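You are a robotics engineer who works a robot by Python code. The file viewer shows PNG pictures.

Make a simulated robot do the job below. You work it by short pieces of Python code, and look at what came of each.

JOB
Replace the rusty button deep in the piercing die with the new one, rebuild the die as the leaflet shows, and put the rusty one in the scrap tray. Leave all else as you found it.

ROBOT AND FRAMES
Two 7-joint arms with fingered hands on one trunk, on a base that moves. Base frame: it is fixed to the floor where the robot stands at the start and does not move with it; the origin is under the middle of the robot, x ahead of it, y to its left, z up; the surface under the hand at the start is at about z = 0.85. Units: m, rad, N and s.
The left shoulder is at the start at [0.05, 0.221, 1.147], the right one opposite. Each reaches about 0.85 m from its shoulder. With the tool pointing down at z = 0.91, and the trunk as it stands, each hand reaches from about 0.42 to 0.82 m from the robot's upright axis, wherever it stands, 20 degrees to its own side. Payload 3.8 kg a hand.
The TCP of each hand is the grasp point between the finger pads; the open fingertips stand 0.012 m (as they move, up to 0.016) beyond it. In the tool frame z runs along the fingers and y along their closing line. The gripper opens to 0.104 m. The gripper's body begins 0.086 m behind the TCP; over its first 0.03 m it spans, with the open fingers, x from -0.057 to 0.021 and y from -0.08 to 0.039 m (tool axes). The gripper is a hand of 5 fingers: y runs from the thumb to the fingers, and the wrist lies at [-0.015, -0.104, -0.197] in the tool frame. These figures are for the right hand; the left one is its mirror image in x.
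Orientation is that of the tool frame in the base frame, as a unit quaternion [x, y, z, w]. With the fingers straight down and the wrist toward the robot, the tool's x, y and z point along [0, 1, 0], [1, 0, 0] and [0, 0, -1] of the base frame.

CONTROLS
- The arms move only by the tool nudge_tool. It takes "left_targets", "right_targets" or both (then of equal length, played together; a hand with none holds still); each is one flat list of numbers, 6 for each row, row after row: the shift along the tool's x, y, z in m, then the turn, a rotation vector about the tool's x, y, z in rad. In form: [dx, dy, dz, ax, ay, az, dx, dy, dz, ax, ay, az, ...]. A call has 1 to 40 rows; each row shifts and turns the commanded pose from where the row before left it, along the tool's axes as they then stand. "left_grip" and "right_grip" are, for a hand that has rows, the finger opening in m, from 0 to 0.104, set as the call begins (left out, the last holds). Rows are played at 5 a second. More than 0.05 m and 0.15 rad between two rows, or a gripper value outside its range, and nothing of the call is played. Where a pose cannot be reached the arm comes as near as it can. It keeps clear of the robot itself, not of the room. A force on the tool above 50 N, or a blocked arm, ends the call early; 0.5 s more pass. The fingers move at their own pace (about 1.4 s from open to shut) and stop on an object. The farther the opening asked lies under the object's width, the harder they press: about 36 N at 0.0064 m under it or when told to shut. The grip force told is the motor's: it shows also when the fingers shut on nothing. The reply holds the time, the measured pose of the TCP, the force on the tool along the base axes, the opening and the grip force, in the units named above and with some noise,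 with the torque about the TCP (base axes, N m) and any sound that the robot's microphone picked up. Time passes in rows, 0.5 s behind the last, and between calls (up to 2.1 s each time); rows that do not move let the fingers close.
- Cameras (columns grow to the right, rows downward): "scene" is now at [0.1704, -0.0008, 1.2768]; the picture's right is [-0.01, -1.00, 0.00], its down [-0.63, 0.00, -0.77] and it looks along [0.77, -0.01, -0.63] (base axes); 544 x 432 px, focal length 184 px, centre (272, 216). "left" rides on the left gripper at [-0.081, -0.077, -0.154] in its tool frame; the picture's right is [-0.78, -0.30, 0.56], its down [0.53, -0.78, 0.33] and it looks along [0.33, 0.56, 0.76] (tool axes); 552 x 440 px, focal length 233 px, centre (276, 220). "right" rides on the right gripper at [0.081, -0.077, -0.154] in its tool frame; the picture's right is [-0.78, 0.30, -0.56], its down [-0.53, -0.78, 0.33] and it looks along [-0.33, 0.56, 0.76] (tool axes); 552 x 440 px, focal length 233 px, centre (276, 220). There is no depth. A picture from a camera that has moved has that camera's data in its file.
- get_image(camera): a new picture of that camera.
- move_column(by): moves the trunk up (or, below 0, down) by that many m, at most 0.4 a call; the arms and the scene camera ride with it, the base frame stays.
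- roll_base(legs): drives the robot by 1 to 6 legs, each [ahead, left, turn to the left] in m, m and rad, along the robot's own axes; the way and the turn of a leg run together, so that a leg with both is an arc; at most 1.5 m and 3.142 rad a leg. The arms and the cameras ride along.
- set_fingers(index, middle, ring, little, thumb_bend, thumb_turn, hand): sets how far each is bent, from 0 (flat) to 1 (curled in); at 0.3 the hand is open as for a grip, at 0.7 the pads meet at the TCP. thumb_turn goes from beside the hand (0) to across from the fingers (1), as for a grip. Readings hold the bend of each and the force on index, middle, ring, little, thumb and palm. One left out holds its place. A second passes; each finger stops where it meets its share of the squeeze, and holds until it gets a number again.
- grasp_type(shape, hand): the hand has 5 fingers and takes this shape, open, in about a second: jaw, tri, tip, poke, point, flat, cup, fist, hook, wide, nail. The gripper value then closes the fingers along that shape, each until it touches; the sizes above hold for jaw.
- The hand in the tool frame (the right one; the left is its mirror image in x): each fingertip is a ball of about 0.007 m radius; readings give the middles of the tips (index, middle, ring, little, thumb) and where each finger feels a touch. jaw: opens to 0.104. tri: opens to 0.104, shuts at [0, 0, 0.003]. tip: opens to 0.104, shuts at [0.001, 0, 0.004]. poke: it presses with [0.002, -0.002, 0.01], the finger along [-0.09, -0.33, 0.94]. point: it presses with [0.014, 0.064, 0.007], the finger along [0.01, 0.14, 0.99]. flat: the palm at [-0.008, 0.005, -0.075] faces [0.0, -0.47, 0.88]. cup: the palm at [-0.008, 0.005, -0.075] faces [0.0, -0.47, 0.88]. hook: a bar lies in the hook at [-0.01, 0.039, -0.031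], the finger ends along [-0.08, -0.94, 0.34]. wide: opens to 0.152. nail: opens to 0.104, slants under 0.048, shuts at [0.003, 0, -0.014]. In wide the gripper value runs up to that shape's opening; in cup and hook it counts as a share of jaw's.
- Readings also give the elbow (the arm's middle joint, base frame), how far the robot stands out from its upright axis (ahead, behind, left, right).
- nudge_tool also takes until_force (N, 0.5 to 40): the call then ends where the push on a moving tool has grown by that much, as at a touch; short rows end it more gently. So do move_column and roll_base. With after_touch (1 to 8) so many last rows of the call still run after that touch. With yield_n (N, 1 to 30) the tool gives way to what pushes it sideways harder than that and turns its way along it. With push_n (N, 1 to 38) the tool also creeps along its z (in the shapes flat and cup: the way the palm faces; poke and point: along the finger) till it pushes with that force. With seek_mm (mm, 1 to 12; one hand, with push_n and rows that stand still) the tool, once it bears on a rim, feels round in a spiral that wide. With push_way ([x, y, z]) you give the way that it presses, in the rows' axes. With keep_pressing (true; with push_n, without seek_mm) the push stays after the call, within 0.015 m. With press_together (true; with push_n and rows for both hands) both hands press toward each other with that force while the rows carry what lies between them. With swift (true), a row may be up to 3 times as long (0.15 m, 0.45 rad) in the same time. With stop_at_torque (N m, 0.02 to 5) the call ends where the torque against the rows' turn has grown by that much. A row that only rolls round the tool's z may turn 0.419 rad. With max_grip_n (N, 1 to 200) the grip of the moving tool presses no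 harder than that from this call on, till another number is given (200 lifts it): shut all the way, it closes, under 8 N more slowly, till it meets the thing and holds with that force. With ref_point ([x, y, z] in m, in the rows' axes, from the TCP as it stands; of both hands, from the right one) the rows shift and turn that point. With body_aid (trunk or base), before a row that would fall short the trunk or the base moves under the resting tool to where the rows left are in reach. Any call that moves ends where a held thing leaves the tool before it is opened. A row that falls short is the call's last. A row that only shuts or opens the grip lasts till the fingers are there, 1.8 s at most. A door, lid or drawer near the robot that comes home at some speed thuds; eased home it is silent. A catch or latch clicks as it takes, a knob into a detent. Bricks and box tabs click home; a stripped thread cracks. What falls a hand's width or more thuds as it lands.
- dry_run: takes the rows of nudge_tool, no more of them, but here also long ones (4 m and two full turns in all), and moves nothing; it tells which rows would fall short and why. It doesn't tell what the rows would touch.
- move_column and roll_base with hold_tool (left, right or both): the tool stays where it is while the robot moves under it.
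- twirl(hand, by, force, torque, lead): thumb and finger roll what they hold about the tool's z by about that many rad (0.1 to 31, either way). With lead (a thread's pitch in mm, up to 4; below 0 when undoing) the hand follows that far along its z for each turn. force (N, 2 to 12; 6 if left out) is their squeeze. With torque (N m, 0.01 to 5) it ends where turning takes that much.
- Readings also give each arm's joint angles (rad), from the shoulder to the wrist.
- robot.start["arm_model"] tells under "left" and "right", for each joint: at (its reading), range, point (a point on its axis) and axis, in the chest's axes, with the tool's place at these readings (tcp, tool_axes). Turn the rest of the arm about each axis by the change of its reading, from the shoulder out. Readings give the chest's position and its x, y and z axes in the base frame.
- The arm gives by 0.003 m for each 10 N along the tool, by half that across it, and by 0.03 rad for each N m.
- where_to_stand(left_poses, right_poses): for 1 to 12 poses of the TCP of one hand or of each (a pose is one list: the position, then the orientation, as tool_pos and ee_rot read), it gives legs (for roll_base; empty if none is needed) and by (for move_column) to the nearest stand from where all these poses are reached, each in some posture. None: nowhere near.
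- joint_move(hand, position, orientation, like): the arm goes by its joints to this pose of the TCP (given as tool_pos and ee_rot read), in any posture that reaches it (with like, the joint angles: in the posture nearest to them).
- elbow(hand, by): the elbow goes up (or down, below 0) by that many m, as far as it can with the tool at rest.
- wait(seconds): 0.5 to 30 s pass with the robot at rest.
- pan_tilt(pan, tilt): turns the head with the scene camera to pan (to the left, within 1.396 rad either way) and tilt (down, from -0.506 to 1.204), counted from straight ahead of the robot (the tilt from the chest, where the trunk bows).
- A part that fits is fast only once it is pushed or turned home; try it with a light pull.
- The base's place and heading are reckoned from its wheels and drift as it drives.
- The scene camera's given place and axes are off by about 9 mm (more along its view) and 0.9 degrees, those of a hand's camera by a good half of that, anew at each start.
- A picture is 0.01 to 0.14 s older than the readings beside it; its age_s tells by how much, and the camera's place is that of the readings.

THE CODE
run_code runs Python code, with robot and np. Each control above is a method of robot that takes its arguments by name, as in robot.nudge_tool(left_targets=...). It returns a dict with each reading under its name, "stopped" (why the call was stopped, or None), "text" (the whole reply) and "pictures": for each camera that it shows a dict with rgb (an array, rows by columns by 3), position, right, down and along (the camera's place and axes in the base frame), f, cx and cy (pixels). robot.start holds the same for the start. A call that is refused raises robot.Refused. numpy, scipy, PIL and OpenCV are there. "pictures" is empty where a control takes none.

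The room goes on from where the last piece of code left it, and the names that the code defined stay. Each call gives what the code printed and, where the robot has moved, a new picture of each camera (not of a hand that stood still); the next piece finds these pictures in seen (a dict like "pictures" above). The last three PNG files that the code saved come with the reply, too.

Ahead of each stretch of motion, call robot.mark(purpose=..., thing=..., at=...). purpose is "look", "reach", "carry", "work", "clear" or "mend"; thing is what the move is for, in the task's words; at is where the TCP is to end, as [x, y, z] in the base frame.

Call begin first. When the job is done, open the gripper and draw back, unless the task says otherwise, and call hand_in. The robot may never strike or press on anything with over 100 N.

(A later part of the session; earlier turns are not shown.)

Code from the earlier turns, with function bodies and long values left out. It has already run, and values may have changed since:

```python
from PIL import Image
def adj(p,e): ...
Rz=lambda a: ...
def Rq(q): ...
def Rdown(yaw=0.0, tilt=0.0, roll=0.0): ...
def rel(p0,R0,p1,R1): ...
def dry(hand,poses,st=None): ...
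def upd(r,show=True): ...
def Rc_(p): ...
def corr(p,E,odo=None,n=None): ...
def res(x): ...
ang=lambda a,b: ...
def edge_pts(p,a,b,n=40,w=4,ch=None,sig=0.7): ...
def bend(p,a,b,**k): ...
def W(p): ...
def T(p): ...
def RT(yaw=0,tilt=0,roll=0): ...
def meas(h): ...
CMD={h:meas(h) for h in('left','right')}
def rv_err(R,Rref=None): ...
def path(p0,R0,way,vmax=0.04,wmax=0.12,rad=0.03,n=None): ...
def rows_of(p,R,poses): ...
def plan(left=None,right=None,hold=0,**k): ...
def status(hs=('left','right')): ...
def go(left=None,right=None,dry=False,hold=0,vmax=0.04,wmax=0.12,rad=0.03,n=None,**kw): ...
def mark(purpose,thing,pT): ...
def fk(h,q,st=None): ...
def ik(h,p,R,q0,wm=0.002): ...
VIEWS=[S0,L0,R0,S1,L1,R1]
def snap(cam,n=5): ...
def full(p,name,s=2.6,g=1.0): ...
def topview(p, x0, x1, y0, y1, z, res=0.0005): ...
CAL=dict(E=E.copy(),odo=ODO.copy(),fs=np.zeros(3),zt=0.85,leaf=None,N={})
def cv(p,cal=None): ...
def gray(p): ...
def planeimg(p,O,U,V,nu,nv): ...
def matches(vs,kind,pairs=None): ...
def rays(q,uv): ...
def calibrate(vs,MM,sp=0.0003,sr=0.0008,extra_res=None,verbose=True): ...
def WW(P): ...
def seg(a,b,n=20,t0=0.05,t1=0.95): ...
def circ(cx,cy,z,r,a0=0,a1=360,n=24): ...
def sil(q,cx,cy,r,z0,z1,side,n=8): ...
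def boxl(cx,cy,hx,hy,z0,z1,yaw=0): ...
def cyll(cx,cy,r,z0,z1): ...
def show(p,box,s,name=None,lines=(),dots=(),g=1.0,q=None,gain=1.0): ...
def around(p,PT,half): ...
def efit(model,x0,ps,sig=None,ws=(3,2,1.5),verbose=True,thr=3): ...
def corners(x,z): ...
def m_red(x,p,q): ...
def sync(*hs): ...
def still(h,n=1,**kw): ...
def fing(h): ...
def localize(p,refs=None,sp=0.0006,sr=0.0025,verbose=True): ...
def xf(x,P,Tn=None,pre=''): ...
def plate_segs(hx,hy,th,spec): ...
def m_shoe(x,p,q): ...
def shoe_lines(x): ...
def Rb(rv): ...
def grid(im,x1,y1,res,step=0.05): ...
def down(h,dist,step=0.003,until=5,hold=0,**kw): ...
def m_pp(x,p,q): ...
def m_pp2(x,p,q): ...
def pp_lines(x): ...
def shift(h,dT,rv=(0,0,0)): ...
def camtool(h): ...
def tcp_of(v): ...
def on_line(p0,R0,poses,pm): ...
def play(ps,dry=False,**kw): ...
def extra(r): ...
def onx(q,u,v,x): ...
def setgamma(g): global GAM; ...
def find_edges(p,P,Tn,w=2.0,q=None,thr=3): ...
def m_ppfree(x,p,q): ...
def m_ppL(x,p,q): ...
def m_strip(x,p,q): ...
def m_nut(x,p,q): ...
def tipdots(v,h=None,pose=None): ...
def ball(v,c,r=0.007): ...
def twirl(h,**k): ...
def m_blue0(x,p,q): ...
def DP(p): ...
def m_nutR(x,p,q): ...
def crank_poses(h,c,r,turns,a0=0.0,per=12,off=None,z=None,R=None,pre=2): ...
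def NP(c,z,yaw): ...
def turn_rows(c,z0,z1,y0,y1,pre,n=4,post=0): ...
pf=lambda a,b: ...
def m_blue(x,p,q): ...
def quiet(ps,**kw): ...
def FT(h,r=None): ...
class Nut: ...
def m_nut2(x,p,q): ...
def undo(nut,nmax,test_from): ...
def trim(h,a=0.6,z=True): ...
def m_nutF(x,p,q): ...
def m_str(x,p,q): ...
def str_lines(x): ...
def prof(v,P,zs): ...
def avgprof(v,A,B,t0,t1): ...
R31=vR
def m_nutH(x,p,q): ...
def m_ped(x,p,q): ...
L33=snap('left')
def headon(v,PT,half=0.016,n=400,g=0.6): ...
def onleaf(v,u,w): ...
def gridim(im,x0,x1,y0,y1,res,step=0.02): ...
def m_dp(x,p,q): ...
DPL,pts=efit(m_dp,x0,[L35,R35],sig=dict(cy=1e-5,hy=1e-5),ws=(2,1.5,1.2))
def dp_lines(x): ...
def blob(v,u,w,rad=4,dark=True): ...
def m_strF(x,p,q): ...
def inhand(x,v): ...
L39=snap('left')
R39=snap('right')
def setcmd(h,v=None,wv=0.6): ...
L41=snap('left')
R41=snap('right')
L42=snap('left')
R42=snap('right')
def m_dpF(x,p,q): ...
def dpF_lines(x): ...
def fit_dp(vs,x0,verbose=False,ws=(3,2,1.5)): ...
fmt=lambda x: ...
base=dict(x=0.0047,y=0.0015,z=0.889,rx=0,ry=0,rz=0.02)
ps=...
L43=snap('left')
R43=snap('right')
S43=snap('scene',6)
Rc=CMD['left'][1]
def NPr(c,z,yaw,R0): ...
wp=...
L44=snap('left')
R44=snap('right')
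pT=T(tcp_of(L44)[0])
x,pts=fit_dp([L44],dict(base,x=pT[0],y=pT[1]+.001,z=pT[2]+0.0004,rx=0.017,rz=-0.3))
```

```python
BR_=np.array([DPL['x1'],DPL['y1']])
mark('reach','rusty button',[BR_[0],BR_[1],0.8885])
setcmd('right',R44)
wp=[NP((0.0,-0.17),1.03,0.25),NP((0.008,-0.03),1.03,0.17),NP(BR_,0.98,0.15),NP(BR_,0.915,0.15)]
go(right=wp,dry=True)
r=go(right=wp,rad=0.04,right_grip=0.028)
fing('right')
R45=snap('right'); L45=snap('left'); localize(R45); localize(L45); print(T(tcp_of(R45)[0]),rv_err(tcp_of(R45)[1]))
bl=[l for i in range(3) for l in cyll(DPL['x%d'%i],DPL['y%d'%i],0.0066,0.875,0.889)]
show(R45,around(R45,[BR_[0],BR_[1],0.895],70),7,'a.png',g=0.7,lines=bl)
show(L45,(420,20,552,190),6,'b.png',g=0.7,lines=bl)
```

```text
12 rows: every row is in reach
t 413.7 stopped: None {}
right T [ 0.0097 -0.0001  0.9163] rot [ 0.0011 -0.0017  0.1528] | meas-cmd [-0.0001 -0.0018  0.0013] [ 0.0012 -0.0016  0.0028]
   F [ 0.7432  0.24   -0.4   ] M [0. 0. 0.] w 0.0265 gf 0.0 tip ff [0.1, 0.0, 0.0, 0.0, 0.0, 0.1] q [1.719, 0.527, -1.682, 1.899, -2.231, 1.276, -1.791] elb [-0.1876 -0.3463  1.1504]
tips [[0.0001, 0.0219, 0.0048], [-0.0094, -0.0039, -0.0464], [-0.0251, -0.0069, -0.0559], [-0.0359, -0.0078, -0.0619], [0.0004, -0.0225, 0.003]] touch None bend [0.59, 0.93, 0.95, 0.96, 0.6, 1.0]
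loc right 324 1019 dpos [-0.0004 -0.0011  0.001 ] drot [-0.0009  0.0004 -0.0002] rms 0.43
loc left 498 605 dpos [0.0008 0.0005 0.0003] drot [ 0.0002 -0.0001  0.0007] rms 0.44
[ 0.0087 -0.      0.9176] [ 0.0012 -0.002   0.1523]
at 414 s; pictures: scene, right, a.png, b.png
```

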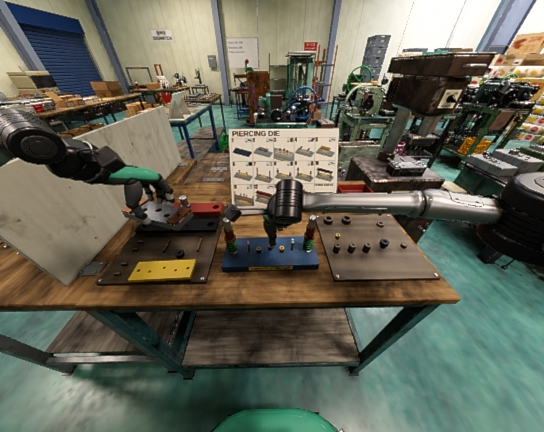

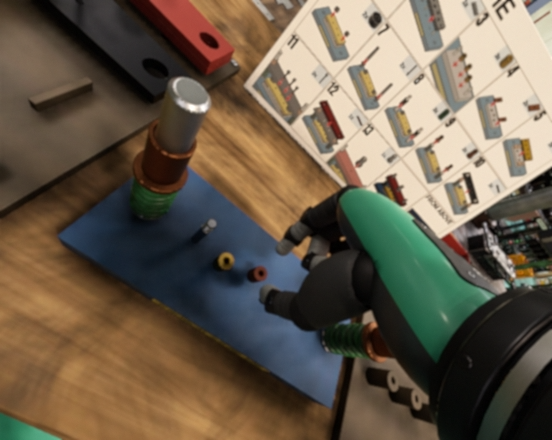

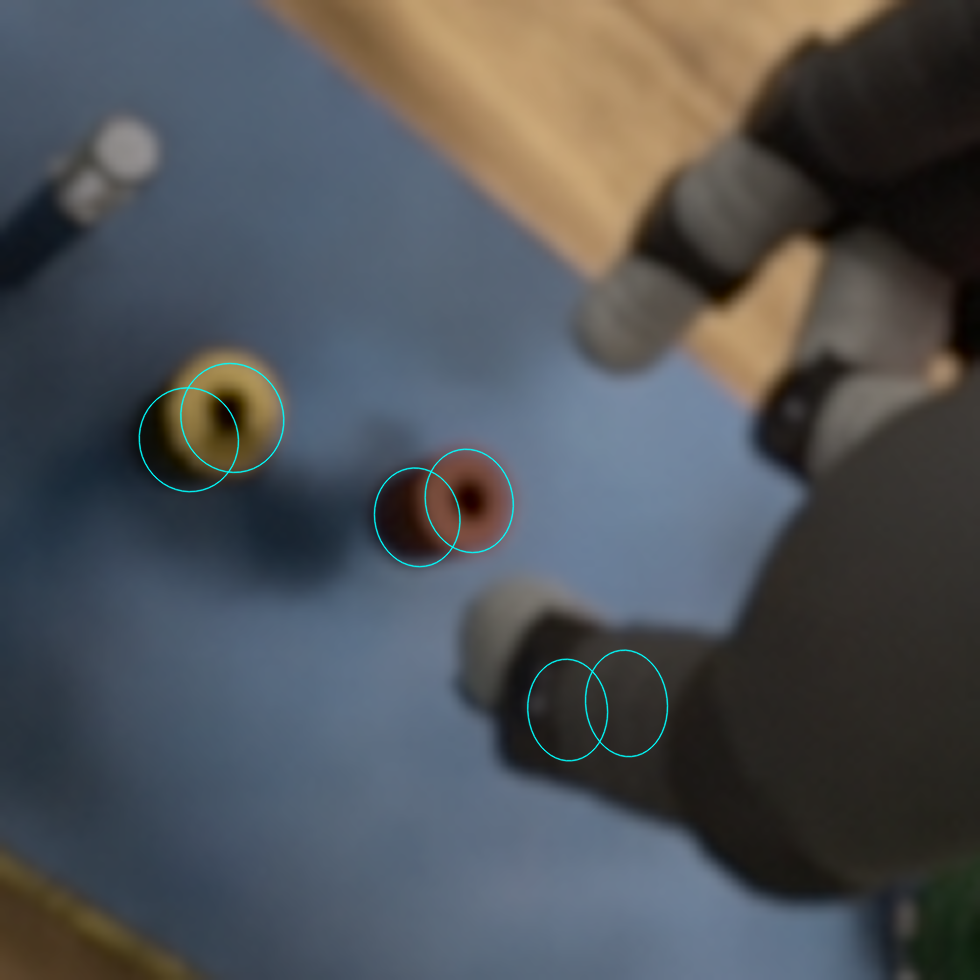

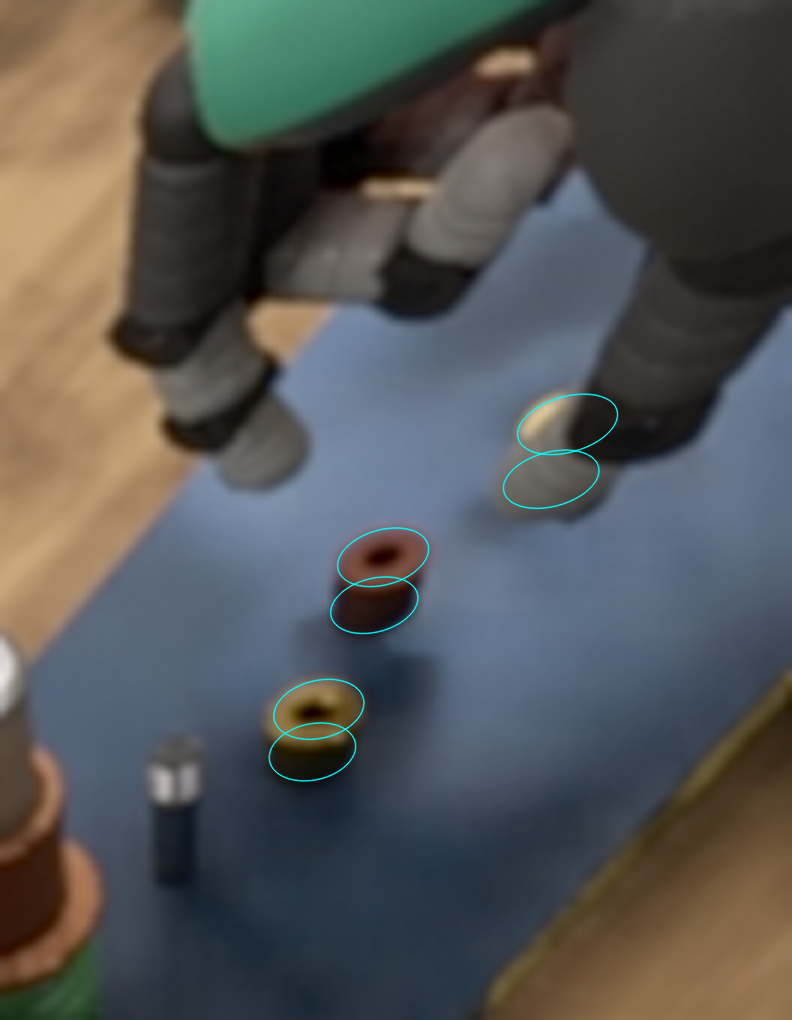

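```python
setcmd('right',R45)
ps=[NP(BR_*0.5+T(CMD['right'][0])[:2]*0.5,0.911,0.15)]+[NP(BR_,z,0.15) for z in (0.905,0.899,0.894,0.8905,0.8888)]
r=play({'right':ps},until_force=3)
if not r['stopped']:
    r=still('right',3,right_grip=0.0,max_grip_n=10)
fing('right')
R46=snap('right'); L46=snap('left'); localize(R46); localize(L46); print(T(tcp_of(R46)[0]),rv_err(tcp_of(R46)[1]))
show(R46,around(R46,[BR_[0],BR_[1],0.885],50),9,'a.png',g=0.7,lines=bl)
show(L46,(420,20,552,190),6,'b.png',g=0.7,lines=bl)
```

```text
t 415.4 stopped: None {}
right T [0.0119 0.0022 0.8877] rot [0.     0.     0.1456] | meas-cmd [ 0.0022  0.0005 -0.0011] [ 0.      0.     -0.0044]
   F [-1.5984 -0.7583 -0.2   ] M [-0.0075 -0.0186  0.03  ] w 0.0265 gf 0.1 tip ff [0.5, 0.0, 0.1, 0.0, 0.0, 0.0] q [1.674, 0.506, -1.717, 1.873, -2.292, 1.246, -1.758] elb [-0.1823 -0.3408  1.1338]
t 417.3 stopped: None {'left_mean force': [0.04, 0.16, -11.05], 'right_mean force': [0.11, 0.09, 0.33]}
right T [0.0118 0.0027 0.888 ] rot [0.0017 0.0011 0.1456] | meas-cmd [ 0.002   0.001  -0.0008] [ 0.0016  0.0012 -0.0044]
   F [ 0.1472 -0.7059  0.3   ] M [ 0.0093 -0.0037  0.02  ] w 0.0068 gf 9.5 tip ff [10.0, 0.0, 0.0, 0.0, 9.9, 0.1] q [1.674, 0.504, -1.717, 1.871, -2.29, 1.248, -1.758] elb [-0.1823 -0.3408  1.1338]
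tips [[0.0025, 0.01, 0.0044], [-0.009, -0.0043, -0.0563], [-0.025, -0.0057, -0.064], [-0.036, -0.0074, -0.0685], [0.0002, -0.0123, 0.0032]] touch [[0.0014, 0.0055, 0.0039], None, None, None, [0.001, -0.0071, 0.0027]] bend [0.67, 0.99, 1.0, 1.0, 0.67, 1.0]
loc right 290 946 dpos [-0.0002 -0.      0.001 ] drot [-0.0002  0.0007 -0.0009] rms 0.45
loc left 517 606 dpos [0.0008 0.0005 0.0002] drot [ 0.0002 -0.0001  0.0007] rms 0.44
[0.0099 0.0029 0.8892] [ 0.0004 -0.0005  0.1444]
at 417 s; pictures: scene, right, a.png, b.png
```

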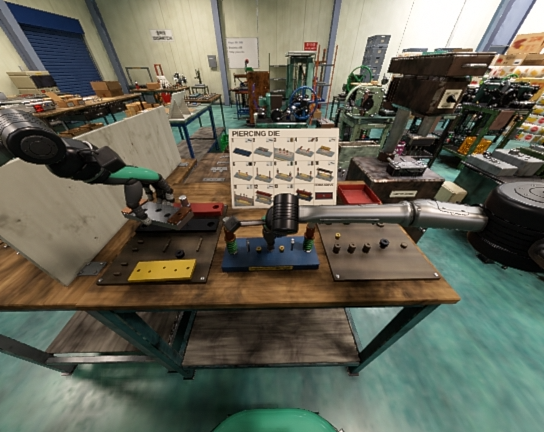

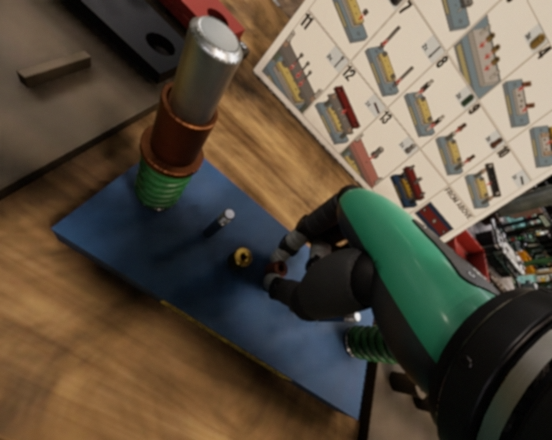

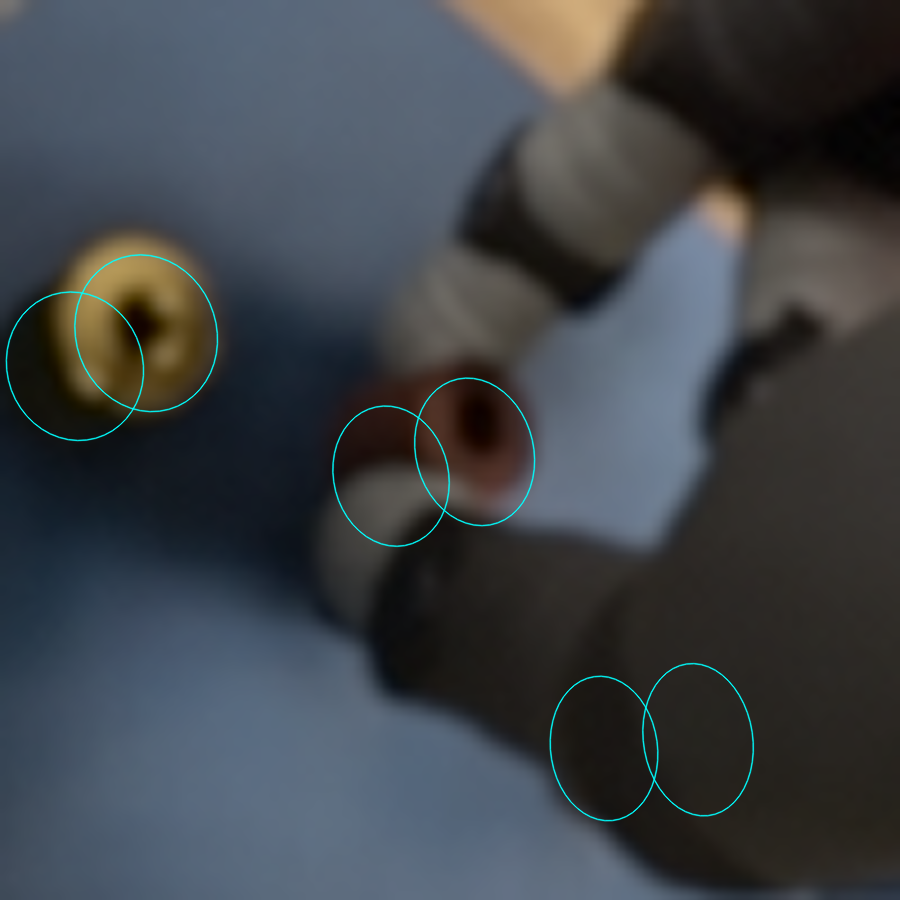

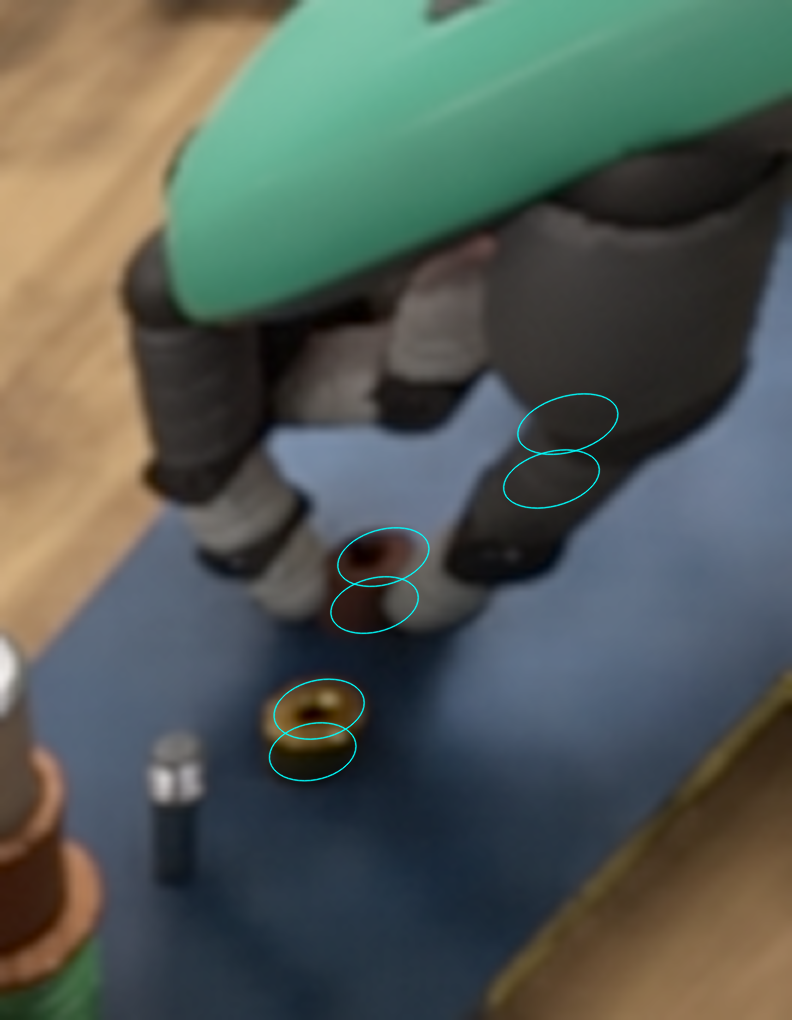

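```python
PARK=np.array([0.064,-0.262])
mark('carry','rusty button',[PARK[0],PARK[1],0.875])
trim('right')
p0=T(CMD['right'][0])
wp=[NP(p0[:2],0.93,0.15),NP((0.02,-0.02),1.025,0.15),NP((0.05,-0.19),1.025,0.15),NP(PARK,0.96,0.15),NP(PARK,0.892,0.15)]
go(right=wp,dry=True)
r=go(right=wp,rad=0.04,vmax=0.035)
fing('right')
R47=snap('right'); L47=snap('left'); localize(R47); localize(L47); print(T(tcp_of(R47)[0]),rv_err(tcp_of(R47)[1]))
show(R47,(180,170,340,330),6,'a.png',g=0.7,lines=cyll(0.062,-0.2165,0.0066,0.862,0.876))
show(L47,(420,20,552,190),6,'b.png',g=0.7,lines=bl)
```

```text
14 rows: every row is in reach
t 421.0 stopped: None {}
right T [ 0.0638 -0.2616  0.8909] rot [-0.0005 -0.0028  0.1556] | meas-cmd [-0.0002  0.0004 -0.0011] [-0.0003 -0.0028  0.0056]
   F [ 1.6337 -0.2259  0.8   ] M [ 0.0167  0.0148 -0.03  ] w 0.0078 gf 9.8 tip ff [10.0, 0.0, 0.1, 0.0, 10.0, 0.1] q [1.566, 1.138, -1.597, 1.824, -2.068, 0.904, -2.438] elb [-0.3107 -0.4782  1.1349]
tips [[0.0025, 0.01, 0.0044], [-0.0081, -0.0037, -0.0583], [-0.0248, -0.0038, -0.0661], [-0.0371, -0.0047, -0.0713], [0.0024, -0.0129, 0.0026]] touch [[0.0014, 0.0057, 0.0041], None, None, None, [0.0017, -0.0068, 0.0022]] bend [0.67, 1.0, 1.0, 1.0, 0.66, 1.0]
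loc right 300 193 dpos [0.0001 0.0011 0.0015] drot [-0.0001 -0.0018 -0.0024] rms 0.73
loc left 612 608 dpos [ 0.0005 -0.0011 -0.0012] drot [-0.0011 -0.0018  0.0005] rms 0.41
[ 0.0623 -0.2594  0.8925] [ 0.0005 -0.0004  0.1537]
at 421 s; pictures: scene, right, a.png, b.png
```

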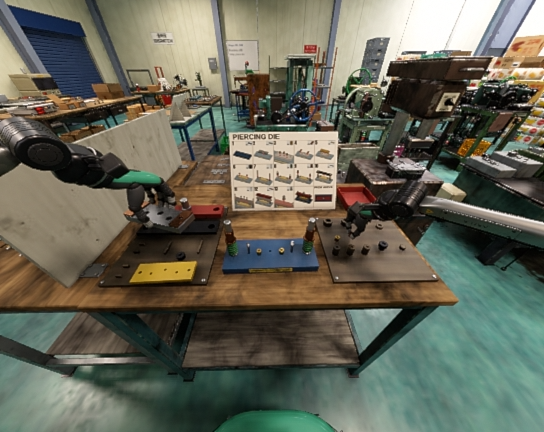

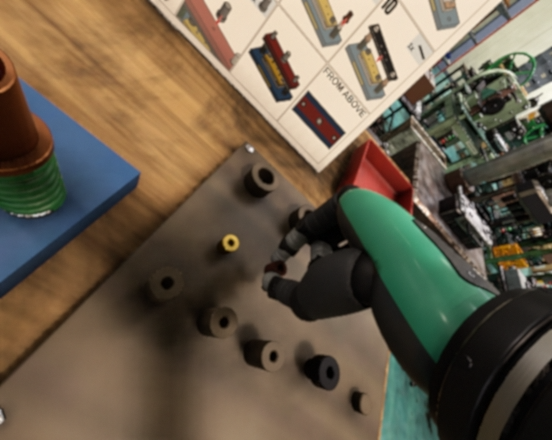

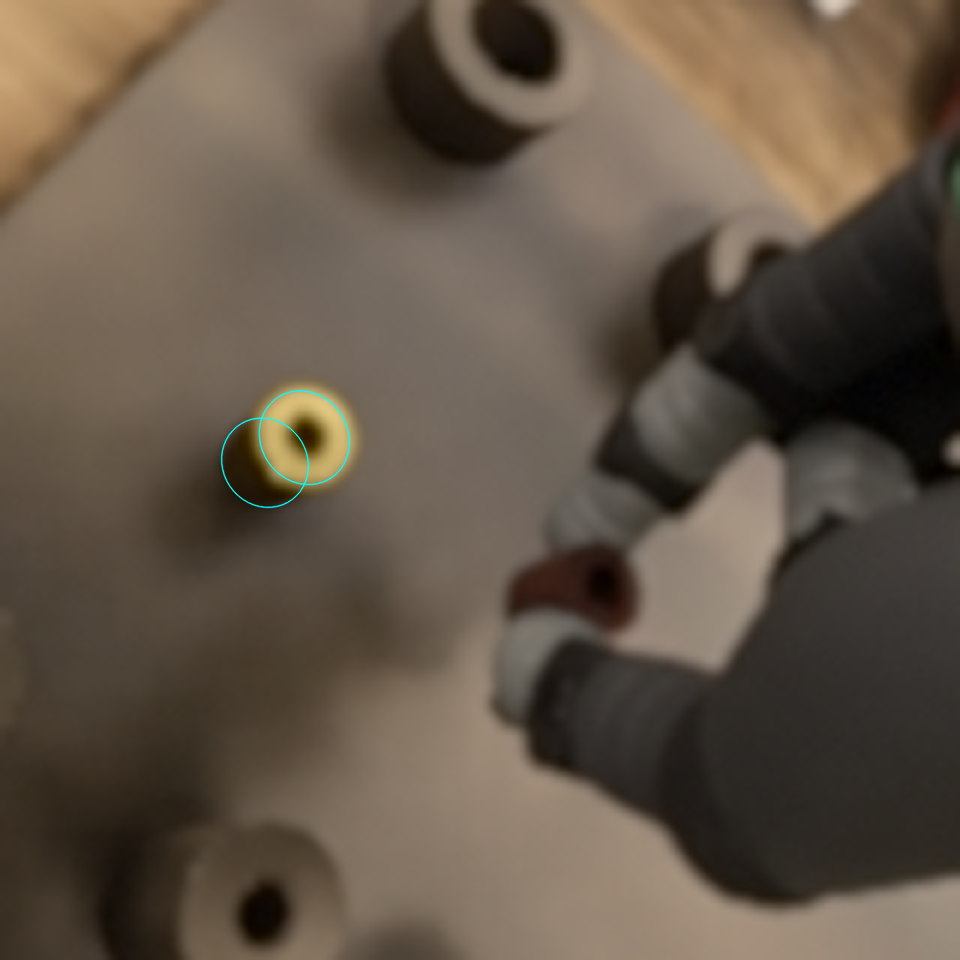

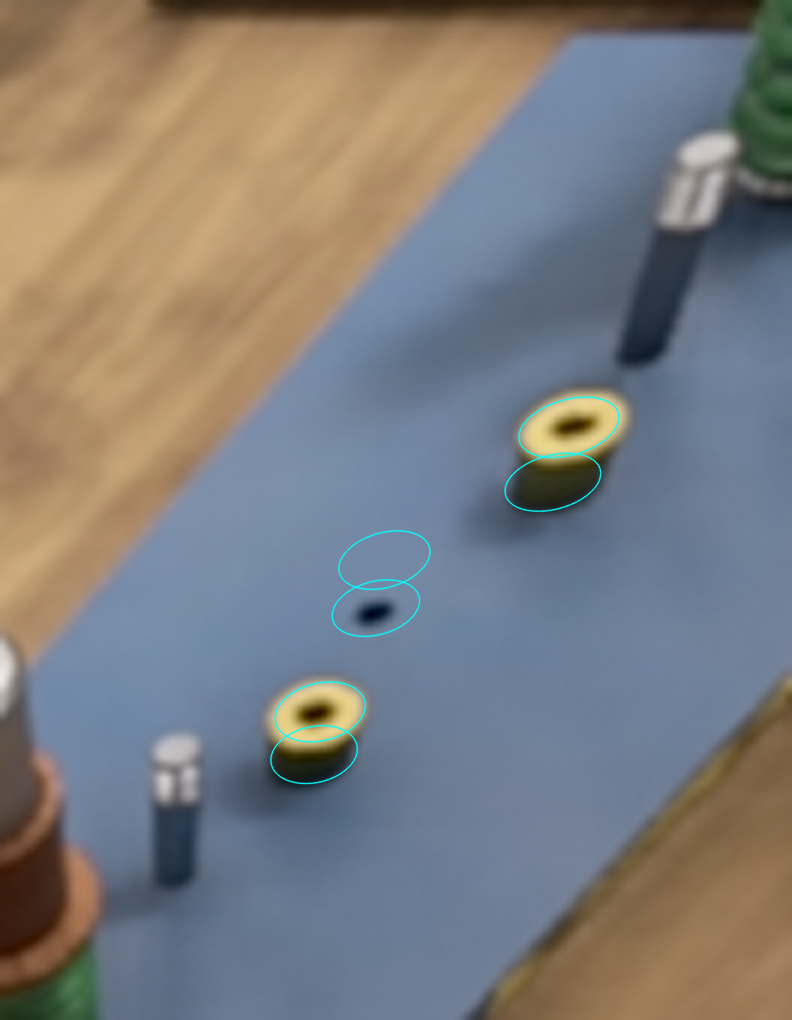

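```python
r=down('right',0.020,step=0.004,until=2.0)
fing('right')
R48=snap('right'); localize(R48); print(T(tcp_of(R48)[0]),rv_err(tcp_of(R48)[1]))
show(R48,(190,180,330,320),7,'a.png',g=0.7,lines=cyll(0.062,-0.2165,0.0066,0.862,0.876))
```

```text
t 422.8 stopped: stopped in row 5 (right hand): the force on the tool changed by as much as was asked; the commanded pose now lies on the row's line, as far along as the tool got {}
right T [ 0.0636 -0.2619  0.8752] rot [-0.0005 -0.0028  0.1556] | meas-cmd [-0.0004  0.0001  0.    ] [-0.0003 -0.0028  0.0056]
   F [ 0.2783 -0.1119  0.1   ] M [-0.013  -0.0055  0.02  ] w 0.0081 gf 10.3 tip ff [10.0, 0.0, 0.1, 0.0, 9.9, 0.0] q [1.534, 1.133, -1.607, 1.813, -2.101, 0.873, -2.423] elb [-0.306  -0.4741  1.1296]
tips [[0.0025, 0.01, 0.0044], [-0.0081, -0.0037, -0.0583], [-0.0248, -0.0038, -0.0661], [-0.0371, -0.0047, -0.0713], [0.0008, -0.0135, 0.0034]] touch [[0.0021, 0.0048, 0.0037], None, None, None, [0.002, -0.0079, 0.0025]] bend [0.68, 1.0, 1.0, 1.0, 0.66, 1.0]
loc right 258 150 dpos [-0.0002 -0.0004  0.0005] drot [ 0.0013  0.0005 -0.0008] rms 0.79
[ 0.0615 -0.26    0.8756] [ 0.     -0.0013  0.1532]
at 423 s; pictures: scene, right, a.png
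```

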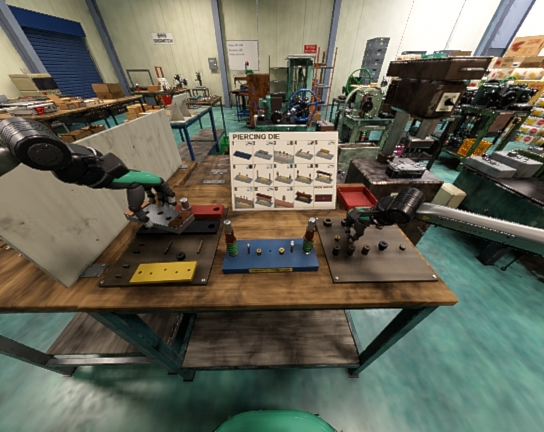

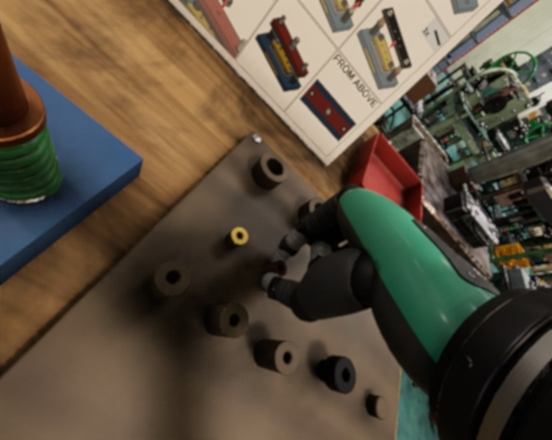

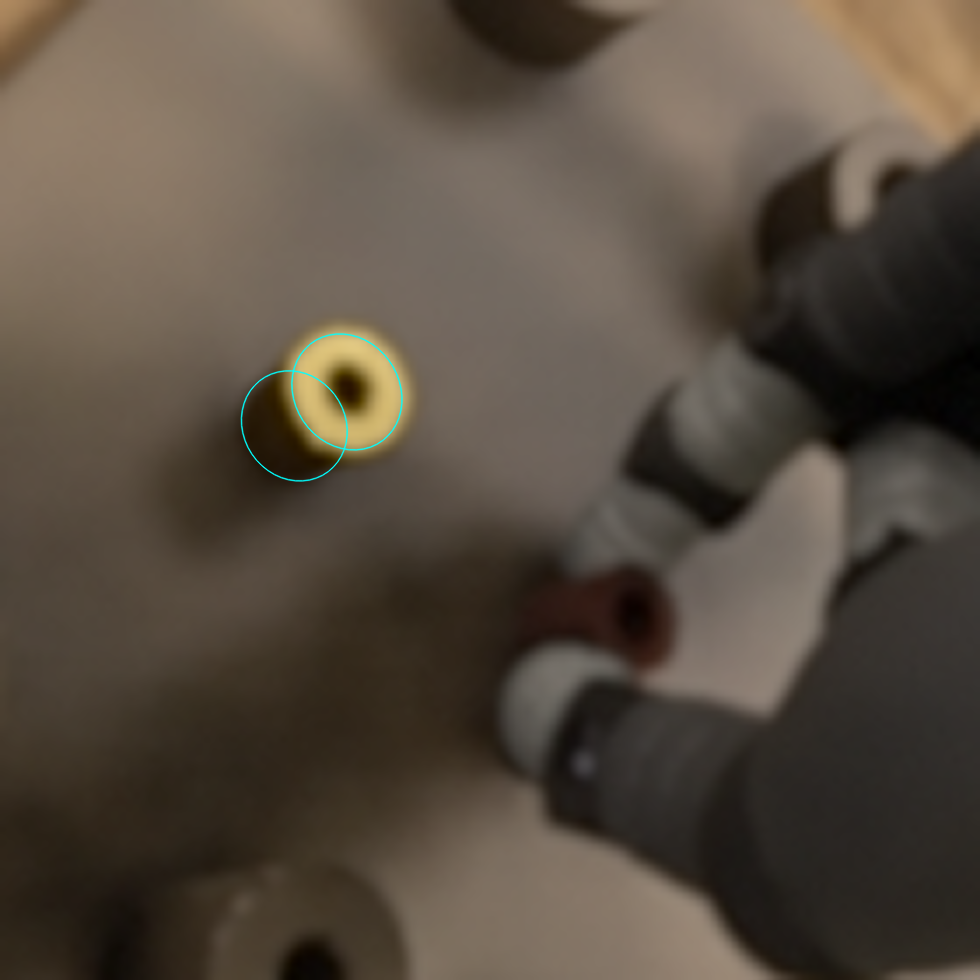

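```python
def btn_lines(x,r=0.0066,h=0.014):
    return [xf(x,l) for l in cyll(0,0,r,-h,0)]
ims=[]
for v in (R46,R47,R48):
    p,R=tcp_of(v); c=T(p+R@[0.0012,0.0,-0.0005])
    ims.append(show(v,(255,245,305,295),9,g=0.5,lines=btn_lines(dict(x=c[0],y=c[1],z=c[2],rx=0,ry=0,rz=0))))
ims2=[show(v,(255,245,305,295),9,g=0.5) for v in (R46,R47,R48)]
Image.fromarray(np.vstack([np.hstack(ims),np.hstack(ims2)])).save('a.png')
S48=snap('scene',8); show(S48,(325,210,385,260),16,'b.png',g=0.6)
```

```text
at 423 s; pictures: a.png, b.png
```

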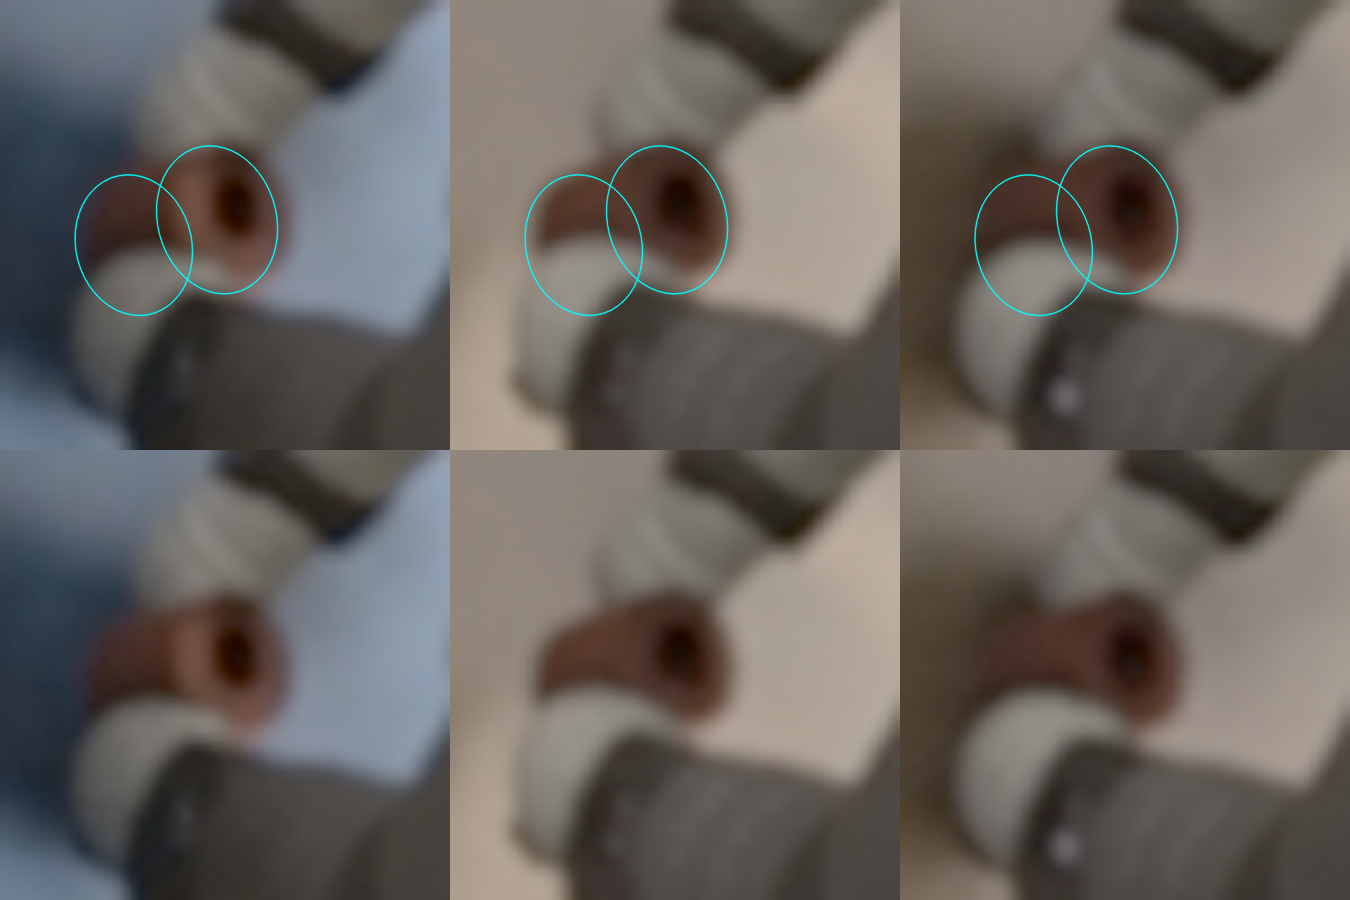

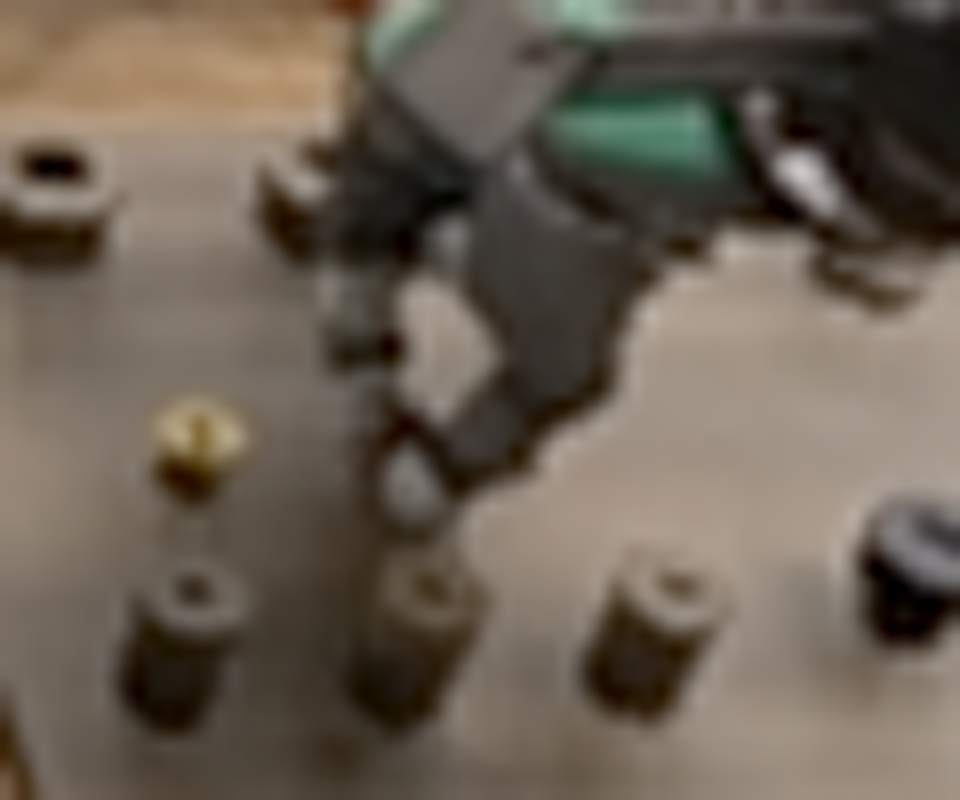

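```python
RUSTY_AT=T(tcp_of(R48)[0]).copy()
def m_btn(x,p,q):
    o=T(q['position']); a=np.degrees(np.arctan2(o[1]-x['y'],o[0]-x['x']))
    return [circ(x['x'],x['y'],x['z'],x['r'],0,360,24),circ(x['x'],x['y'],x['z'],x['ri'],0,360,12)]
for v in (VIEWS[50],VIEWS[56]):
    if id(v) not in CAL['N']: localize(v)
NB,pts=efit(m_btn,dict(x=0.062,y=-0.2165,z=0.876,r=0.007,ri=0.0025),[R47,R48,R31,L33,L41,R44],ws=(2,1.5,1.2))
mark('clear','rusty button',[PARK[0],PARK[1],0.897])
setcmd('right',R48)
p0=T(CMD['right'][0]); NBc=np.array([NB['x'],NB['y']])
r=play({'right':[CMD['right']]*2+[NP(p0[:2],0.885,0.15),NP(p0[:2]+[0,0.004],0.897,0.15)]},right_grip=0.028)
mark('reach','new button',[NB['x'],NB['y'],NB['z']+0.001])
tgt=NBc-(Rz(0.15)@[0.0,0.0008,0])[:2]
r=play({'right':[NP(p0[:2]*0.5+tgt*0.5,0.902,0.15),NP(tgt,0.897,0.15),NP(tgt,0.888,0.15)]})
R49=snap('right'); localize(R49); print(T(tcp_of(R49)[0]),rv_err(tcp_of(R49)[1])); fing('right')
show(R49,(220,210,360,350),7,'a.png',g=0.7,lines=cyll(NB['x'],NB['y'],0.0066,0.862,NB['z'])+[circ(*t,0.007,0,359.9)[0] for t in tipdots(R49)])
S49=snap('scene',8); show(S49,(325,210,385,260),16,'b.png',g=0.6)
```

```text
edges [(36, 36), (36, 36), (36, 36), (35, 36), (35, 36), (36, 36)] med px 0.18 {'x': (0.06224, 6e-05), 'y': (-0.21657, 4e-05), 'z': (0.87609, 8e-05), 'r': (0.00697, 3e-05), 'ri': (0.0027, 4e-05)}
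t 424.9 stopped: None {}
right T [ 0.0634 -0.2577  0.8956] rot [-0.0017 -0.0011  0.1429] | meas-cmd [ 0.0011 -0.0009 -0.0014] [-0.0016 -0.0012 -0.0071]
   F [ 0.1482 -0.1674 -0.6   ] M [-0.0093  0.0037  0.01  ] w 0.0288 gf 0.0 tip ff [0.0, 0.0, 0.1, 0.0, 0.0, 0.0] q [1.564, 1.134, -1.583, 1.833, -2.075, 0.927, -2.421] elb [-0.3057 -0.4786  1.1354]
t 425.9 stopped: None {}
right T [ 0.0642 -0.2188  0.8846] rot [0.     0.     0.1429] | meas-cmd [ 0.0018 -0.0014 -0.0034] [ 0.      0.     -0.0071]
   F [-0.3167 -0.5193  0.3   ] M [-0.0371  0.0149 -0.01  ] w 0.0288 gf 0.1 tip ff [0.1, 0.0, 0.1, 0.0, 0.1, 0.1] q [1.559, 1.052, -1.571, 1.855, -2.142, 0.981, -2.314] elb [-0.2861 -0.4637  1.1212]
loc right 279 277 dpos [-0.      0.0008  0.0008] drot [-0.0005 -0.0006  0.0009] rms 0.68
[ 0.063  -0.217   0.8873] [-0.0002  0.0011  0.1443]
tips [[0.0001, 0.0207, 0.0045], [-0.0077, -0.0043, -0.0478], [-0.0247, -0.0073, -0.0549], [-0.0351, -0.0077, -0.0616], [-0.0002, -0.0222, 0.0037]] touch None bend [0.59, 0.93, 0.95, 0.96, 0.59, 1.0]
at 426 s; pictures: scene, right, a.png, b.png
```

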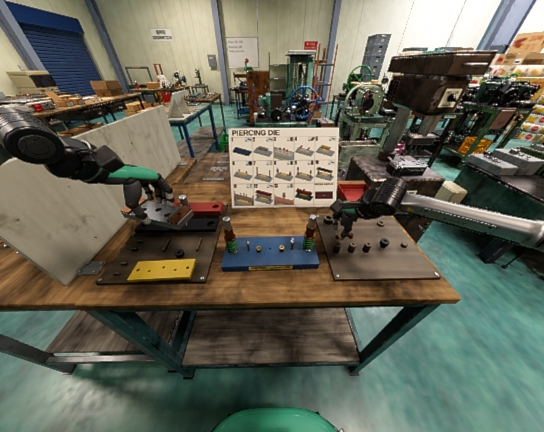

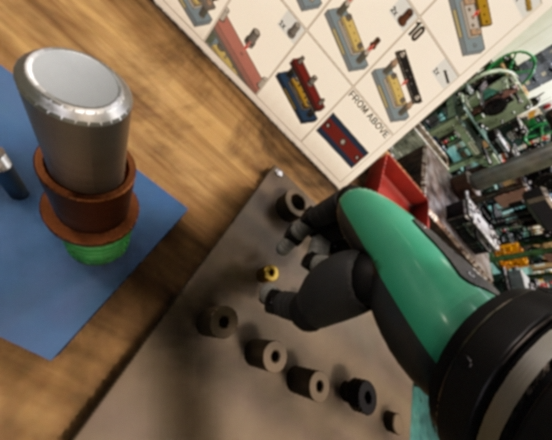

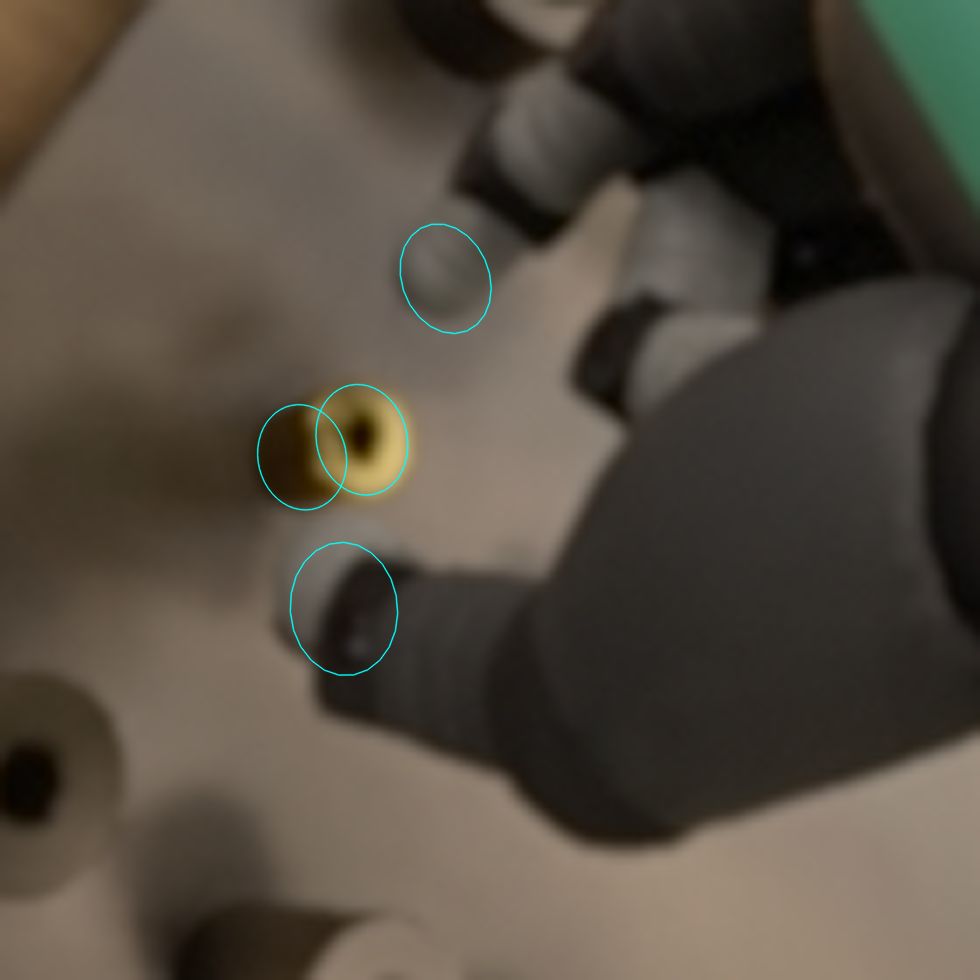

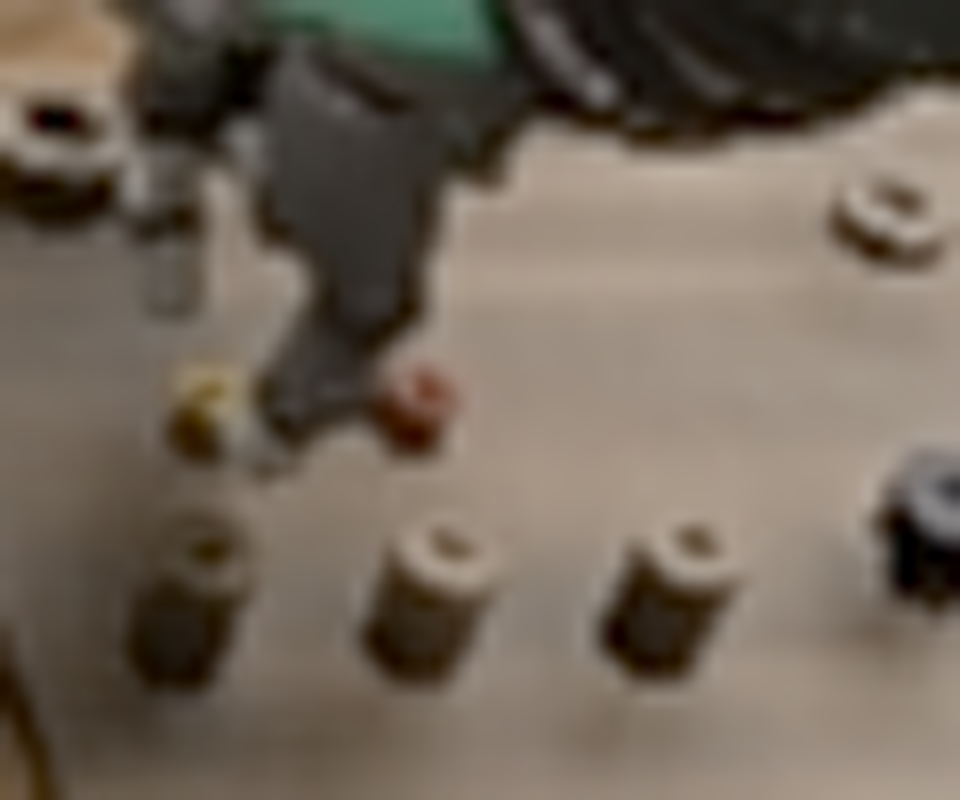

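```python
CMD['right']=tcp_of(R49)
r=play({'right':[NP((0.0628,-0.2170),z,0.146) for z in (0.8835,0.880,0.8768)]},until_force=3)
R50=snap('right'); localize(R50); print(T(tcp_of(R50)[0]),rv_err(tcp_of(R50)[1]))
x,pts=efit(m_btn,dict(x=NB['x'],y=NB['y'],z=NB['z'],r=0.00697,ri=0.0027),[R50],sig=dict(z=1e-5,r=1e-4,ri=1e-4),ws=(2,1.5,1.2))
p,R=tcp_of(R50); print('button in tool',R.T@(W([x['x'],x['y'],x['z']])-p))
show(R50,(220,210,360,350),7,'a.png',g=0.7,lines=cyll(NB['x'],NB['y'],0.0066,0.862,NB['z']),dots=pts[0])
```

```text
t 427.0 stopped: None {}
right T [ 0.0647 -0.219   0.8756] rot [0.     0.     0.1439] | meas-cmd [ 0.0019 -0.002  -0.0012] [ 0.      0.     -0.0021]
   F [ 0.2037 -0.2975 -0.1   ] M [-0.0186  0.0075  0.02  ] w 0.0288 gf 0.1 tip ff [0.0, 0.0, 0.0, 0.1, 0.1, 0.0] q [1.541, 1.052, -1.578, 1.85, -2.161, 0.963, -2.306] elb [-0.2882 -0.4645  1.1181]
loc right 221 240 dpos [-0.0006  0.0009  0.0016] drot [-0.0006 -0.0008 -0.0008] rms 0.75
[ 0.0621 -0.2176  0.8782] [-0.0007  0.0004  0.1445]
edges [(32, 36)] med px 0.2 {'x': (0.06165, 0.00011), 'y': (-0.21607, 9e-05), 'z': (0.87609, 1e-05), 'r': (0.00707, 6e-05), 'ri': (0.00263, 8e-05)}
button in tool [ 0.0015 -0.0003  0.0022]
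at 427 s; pictures: scene, right, a.png
```

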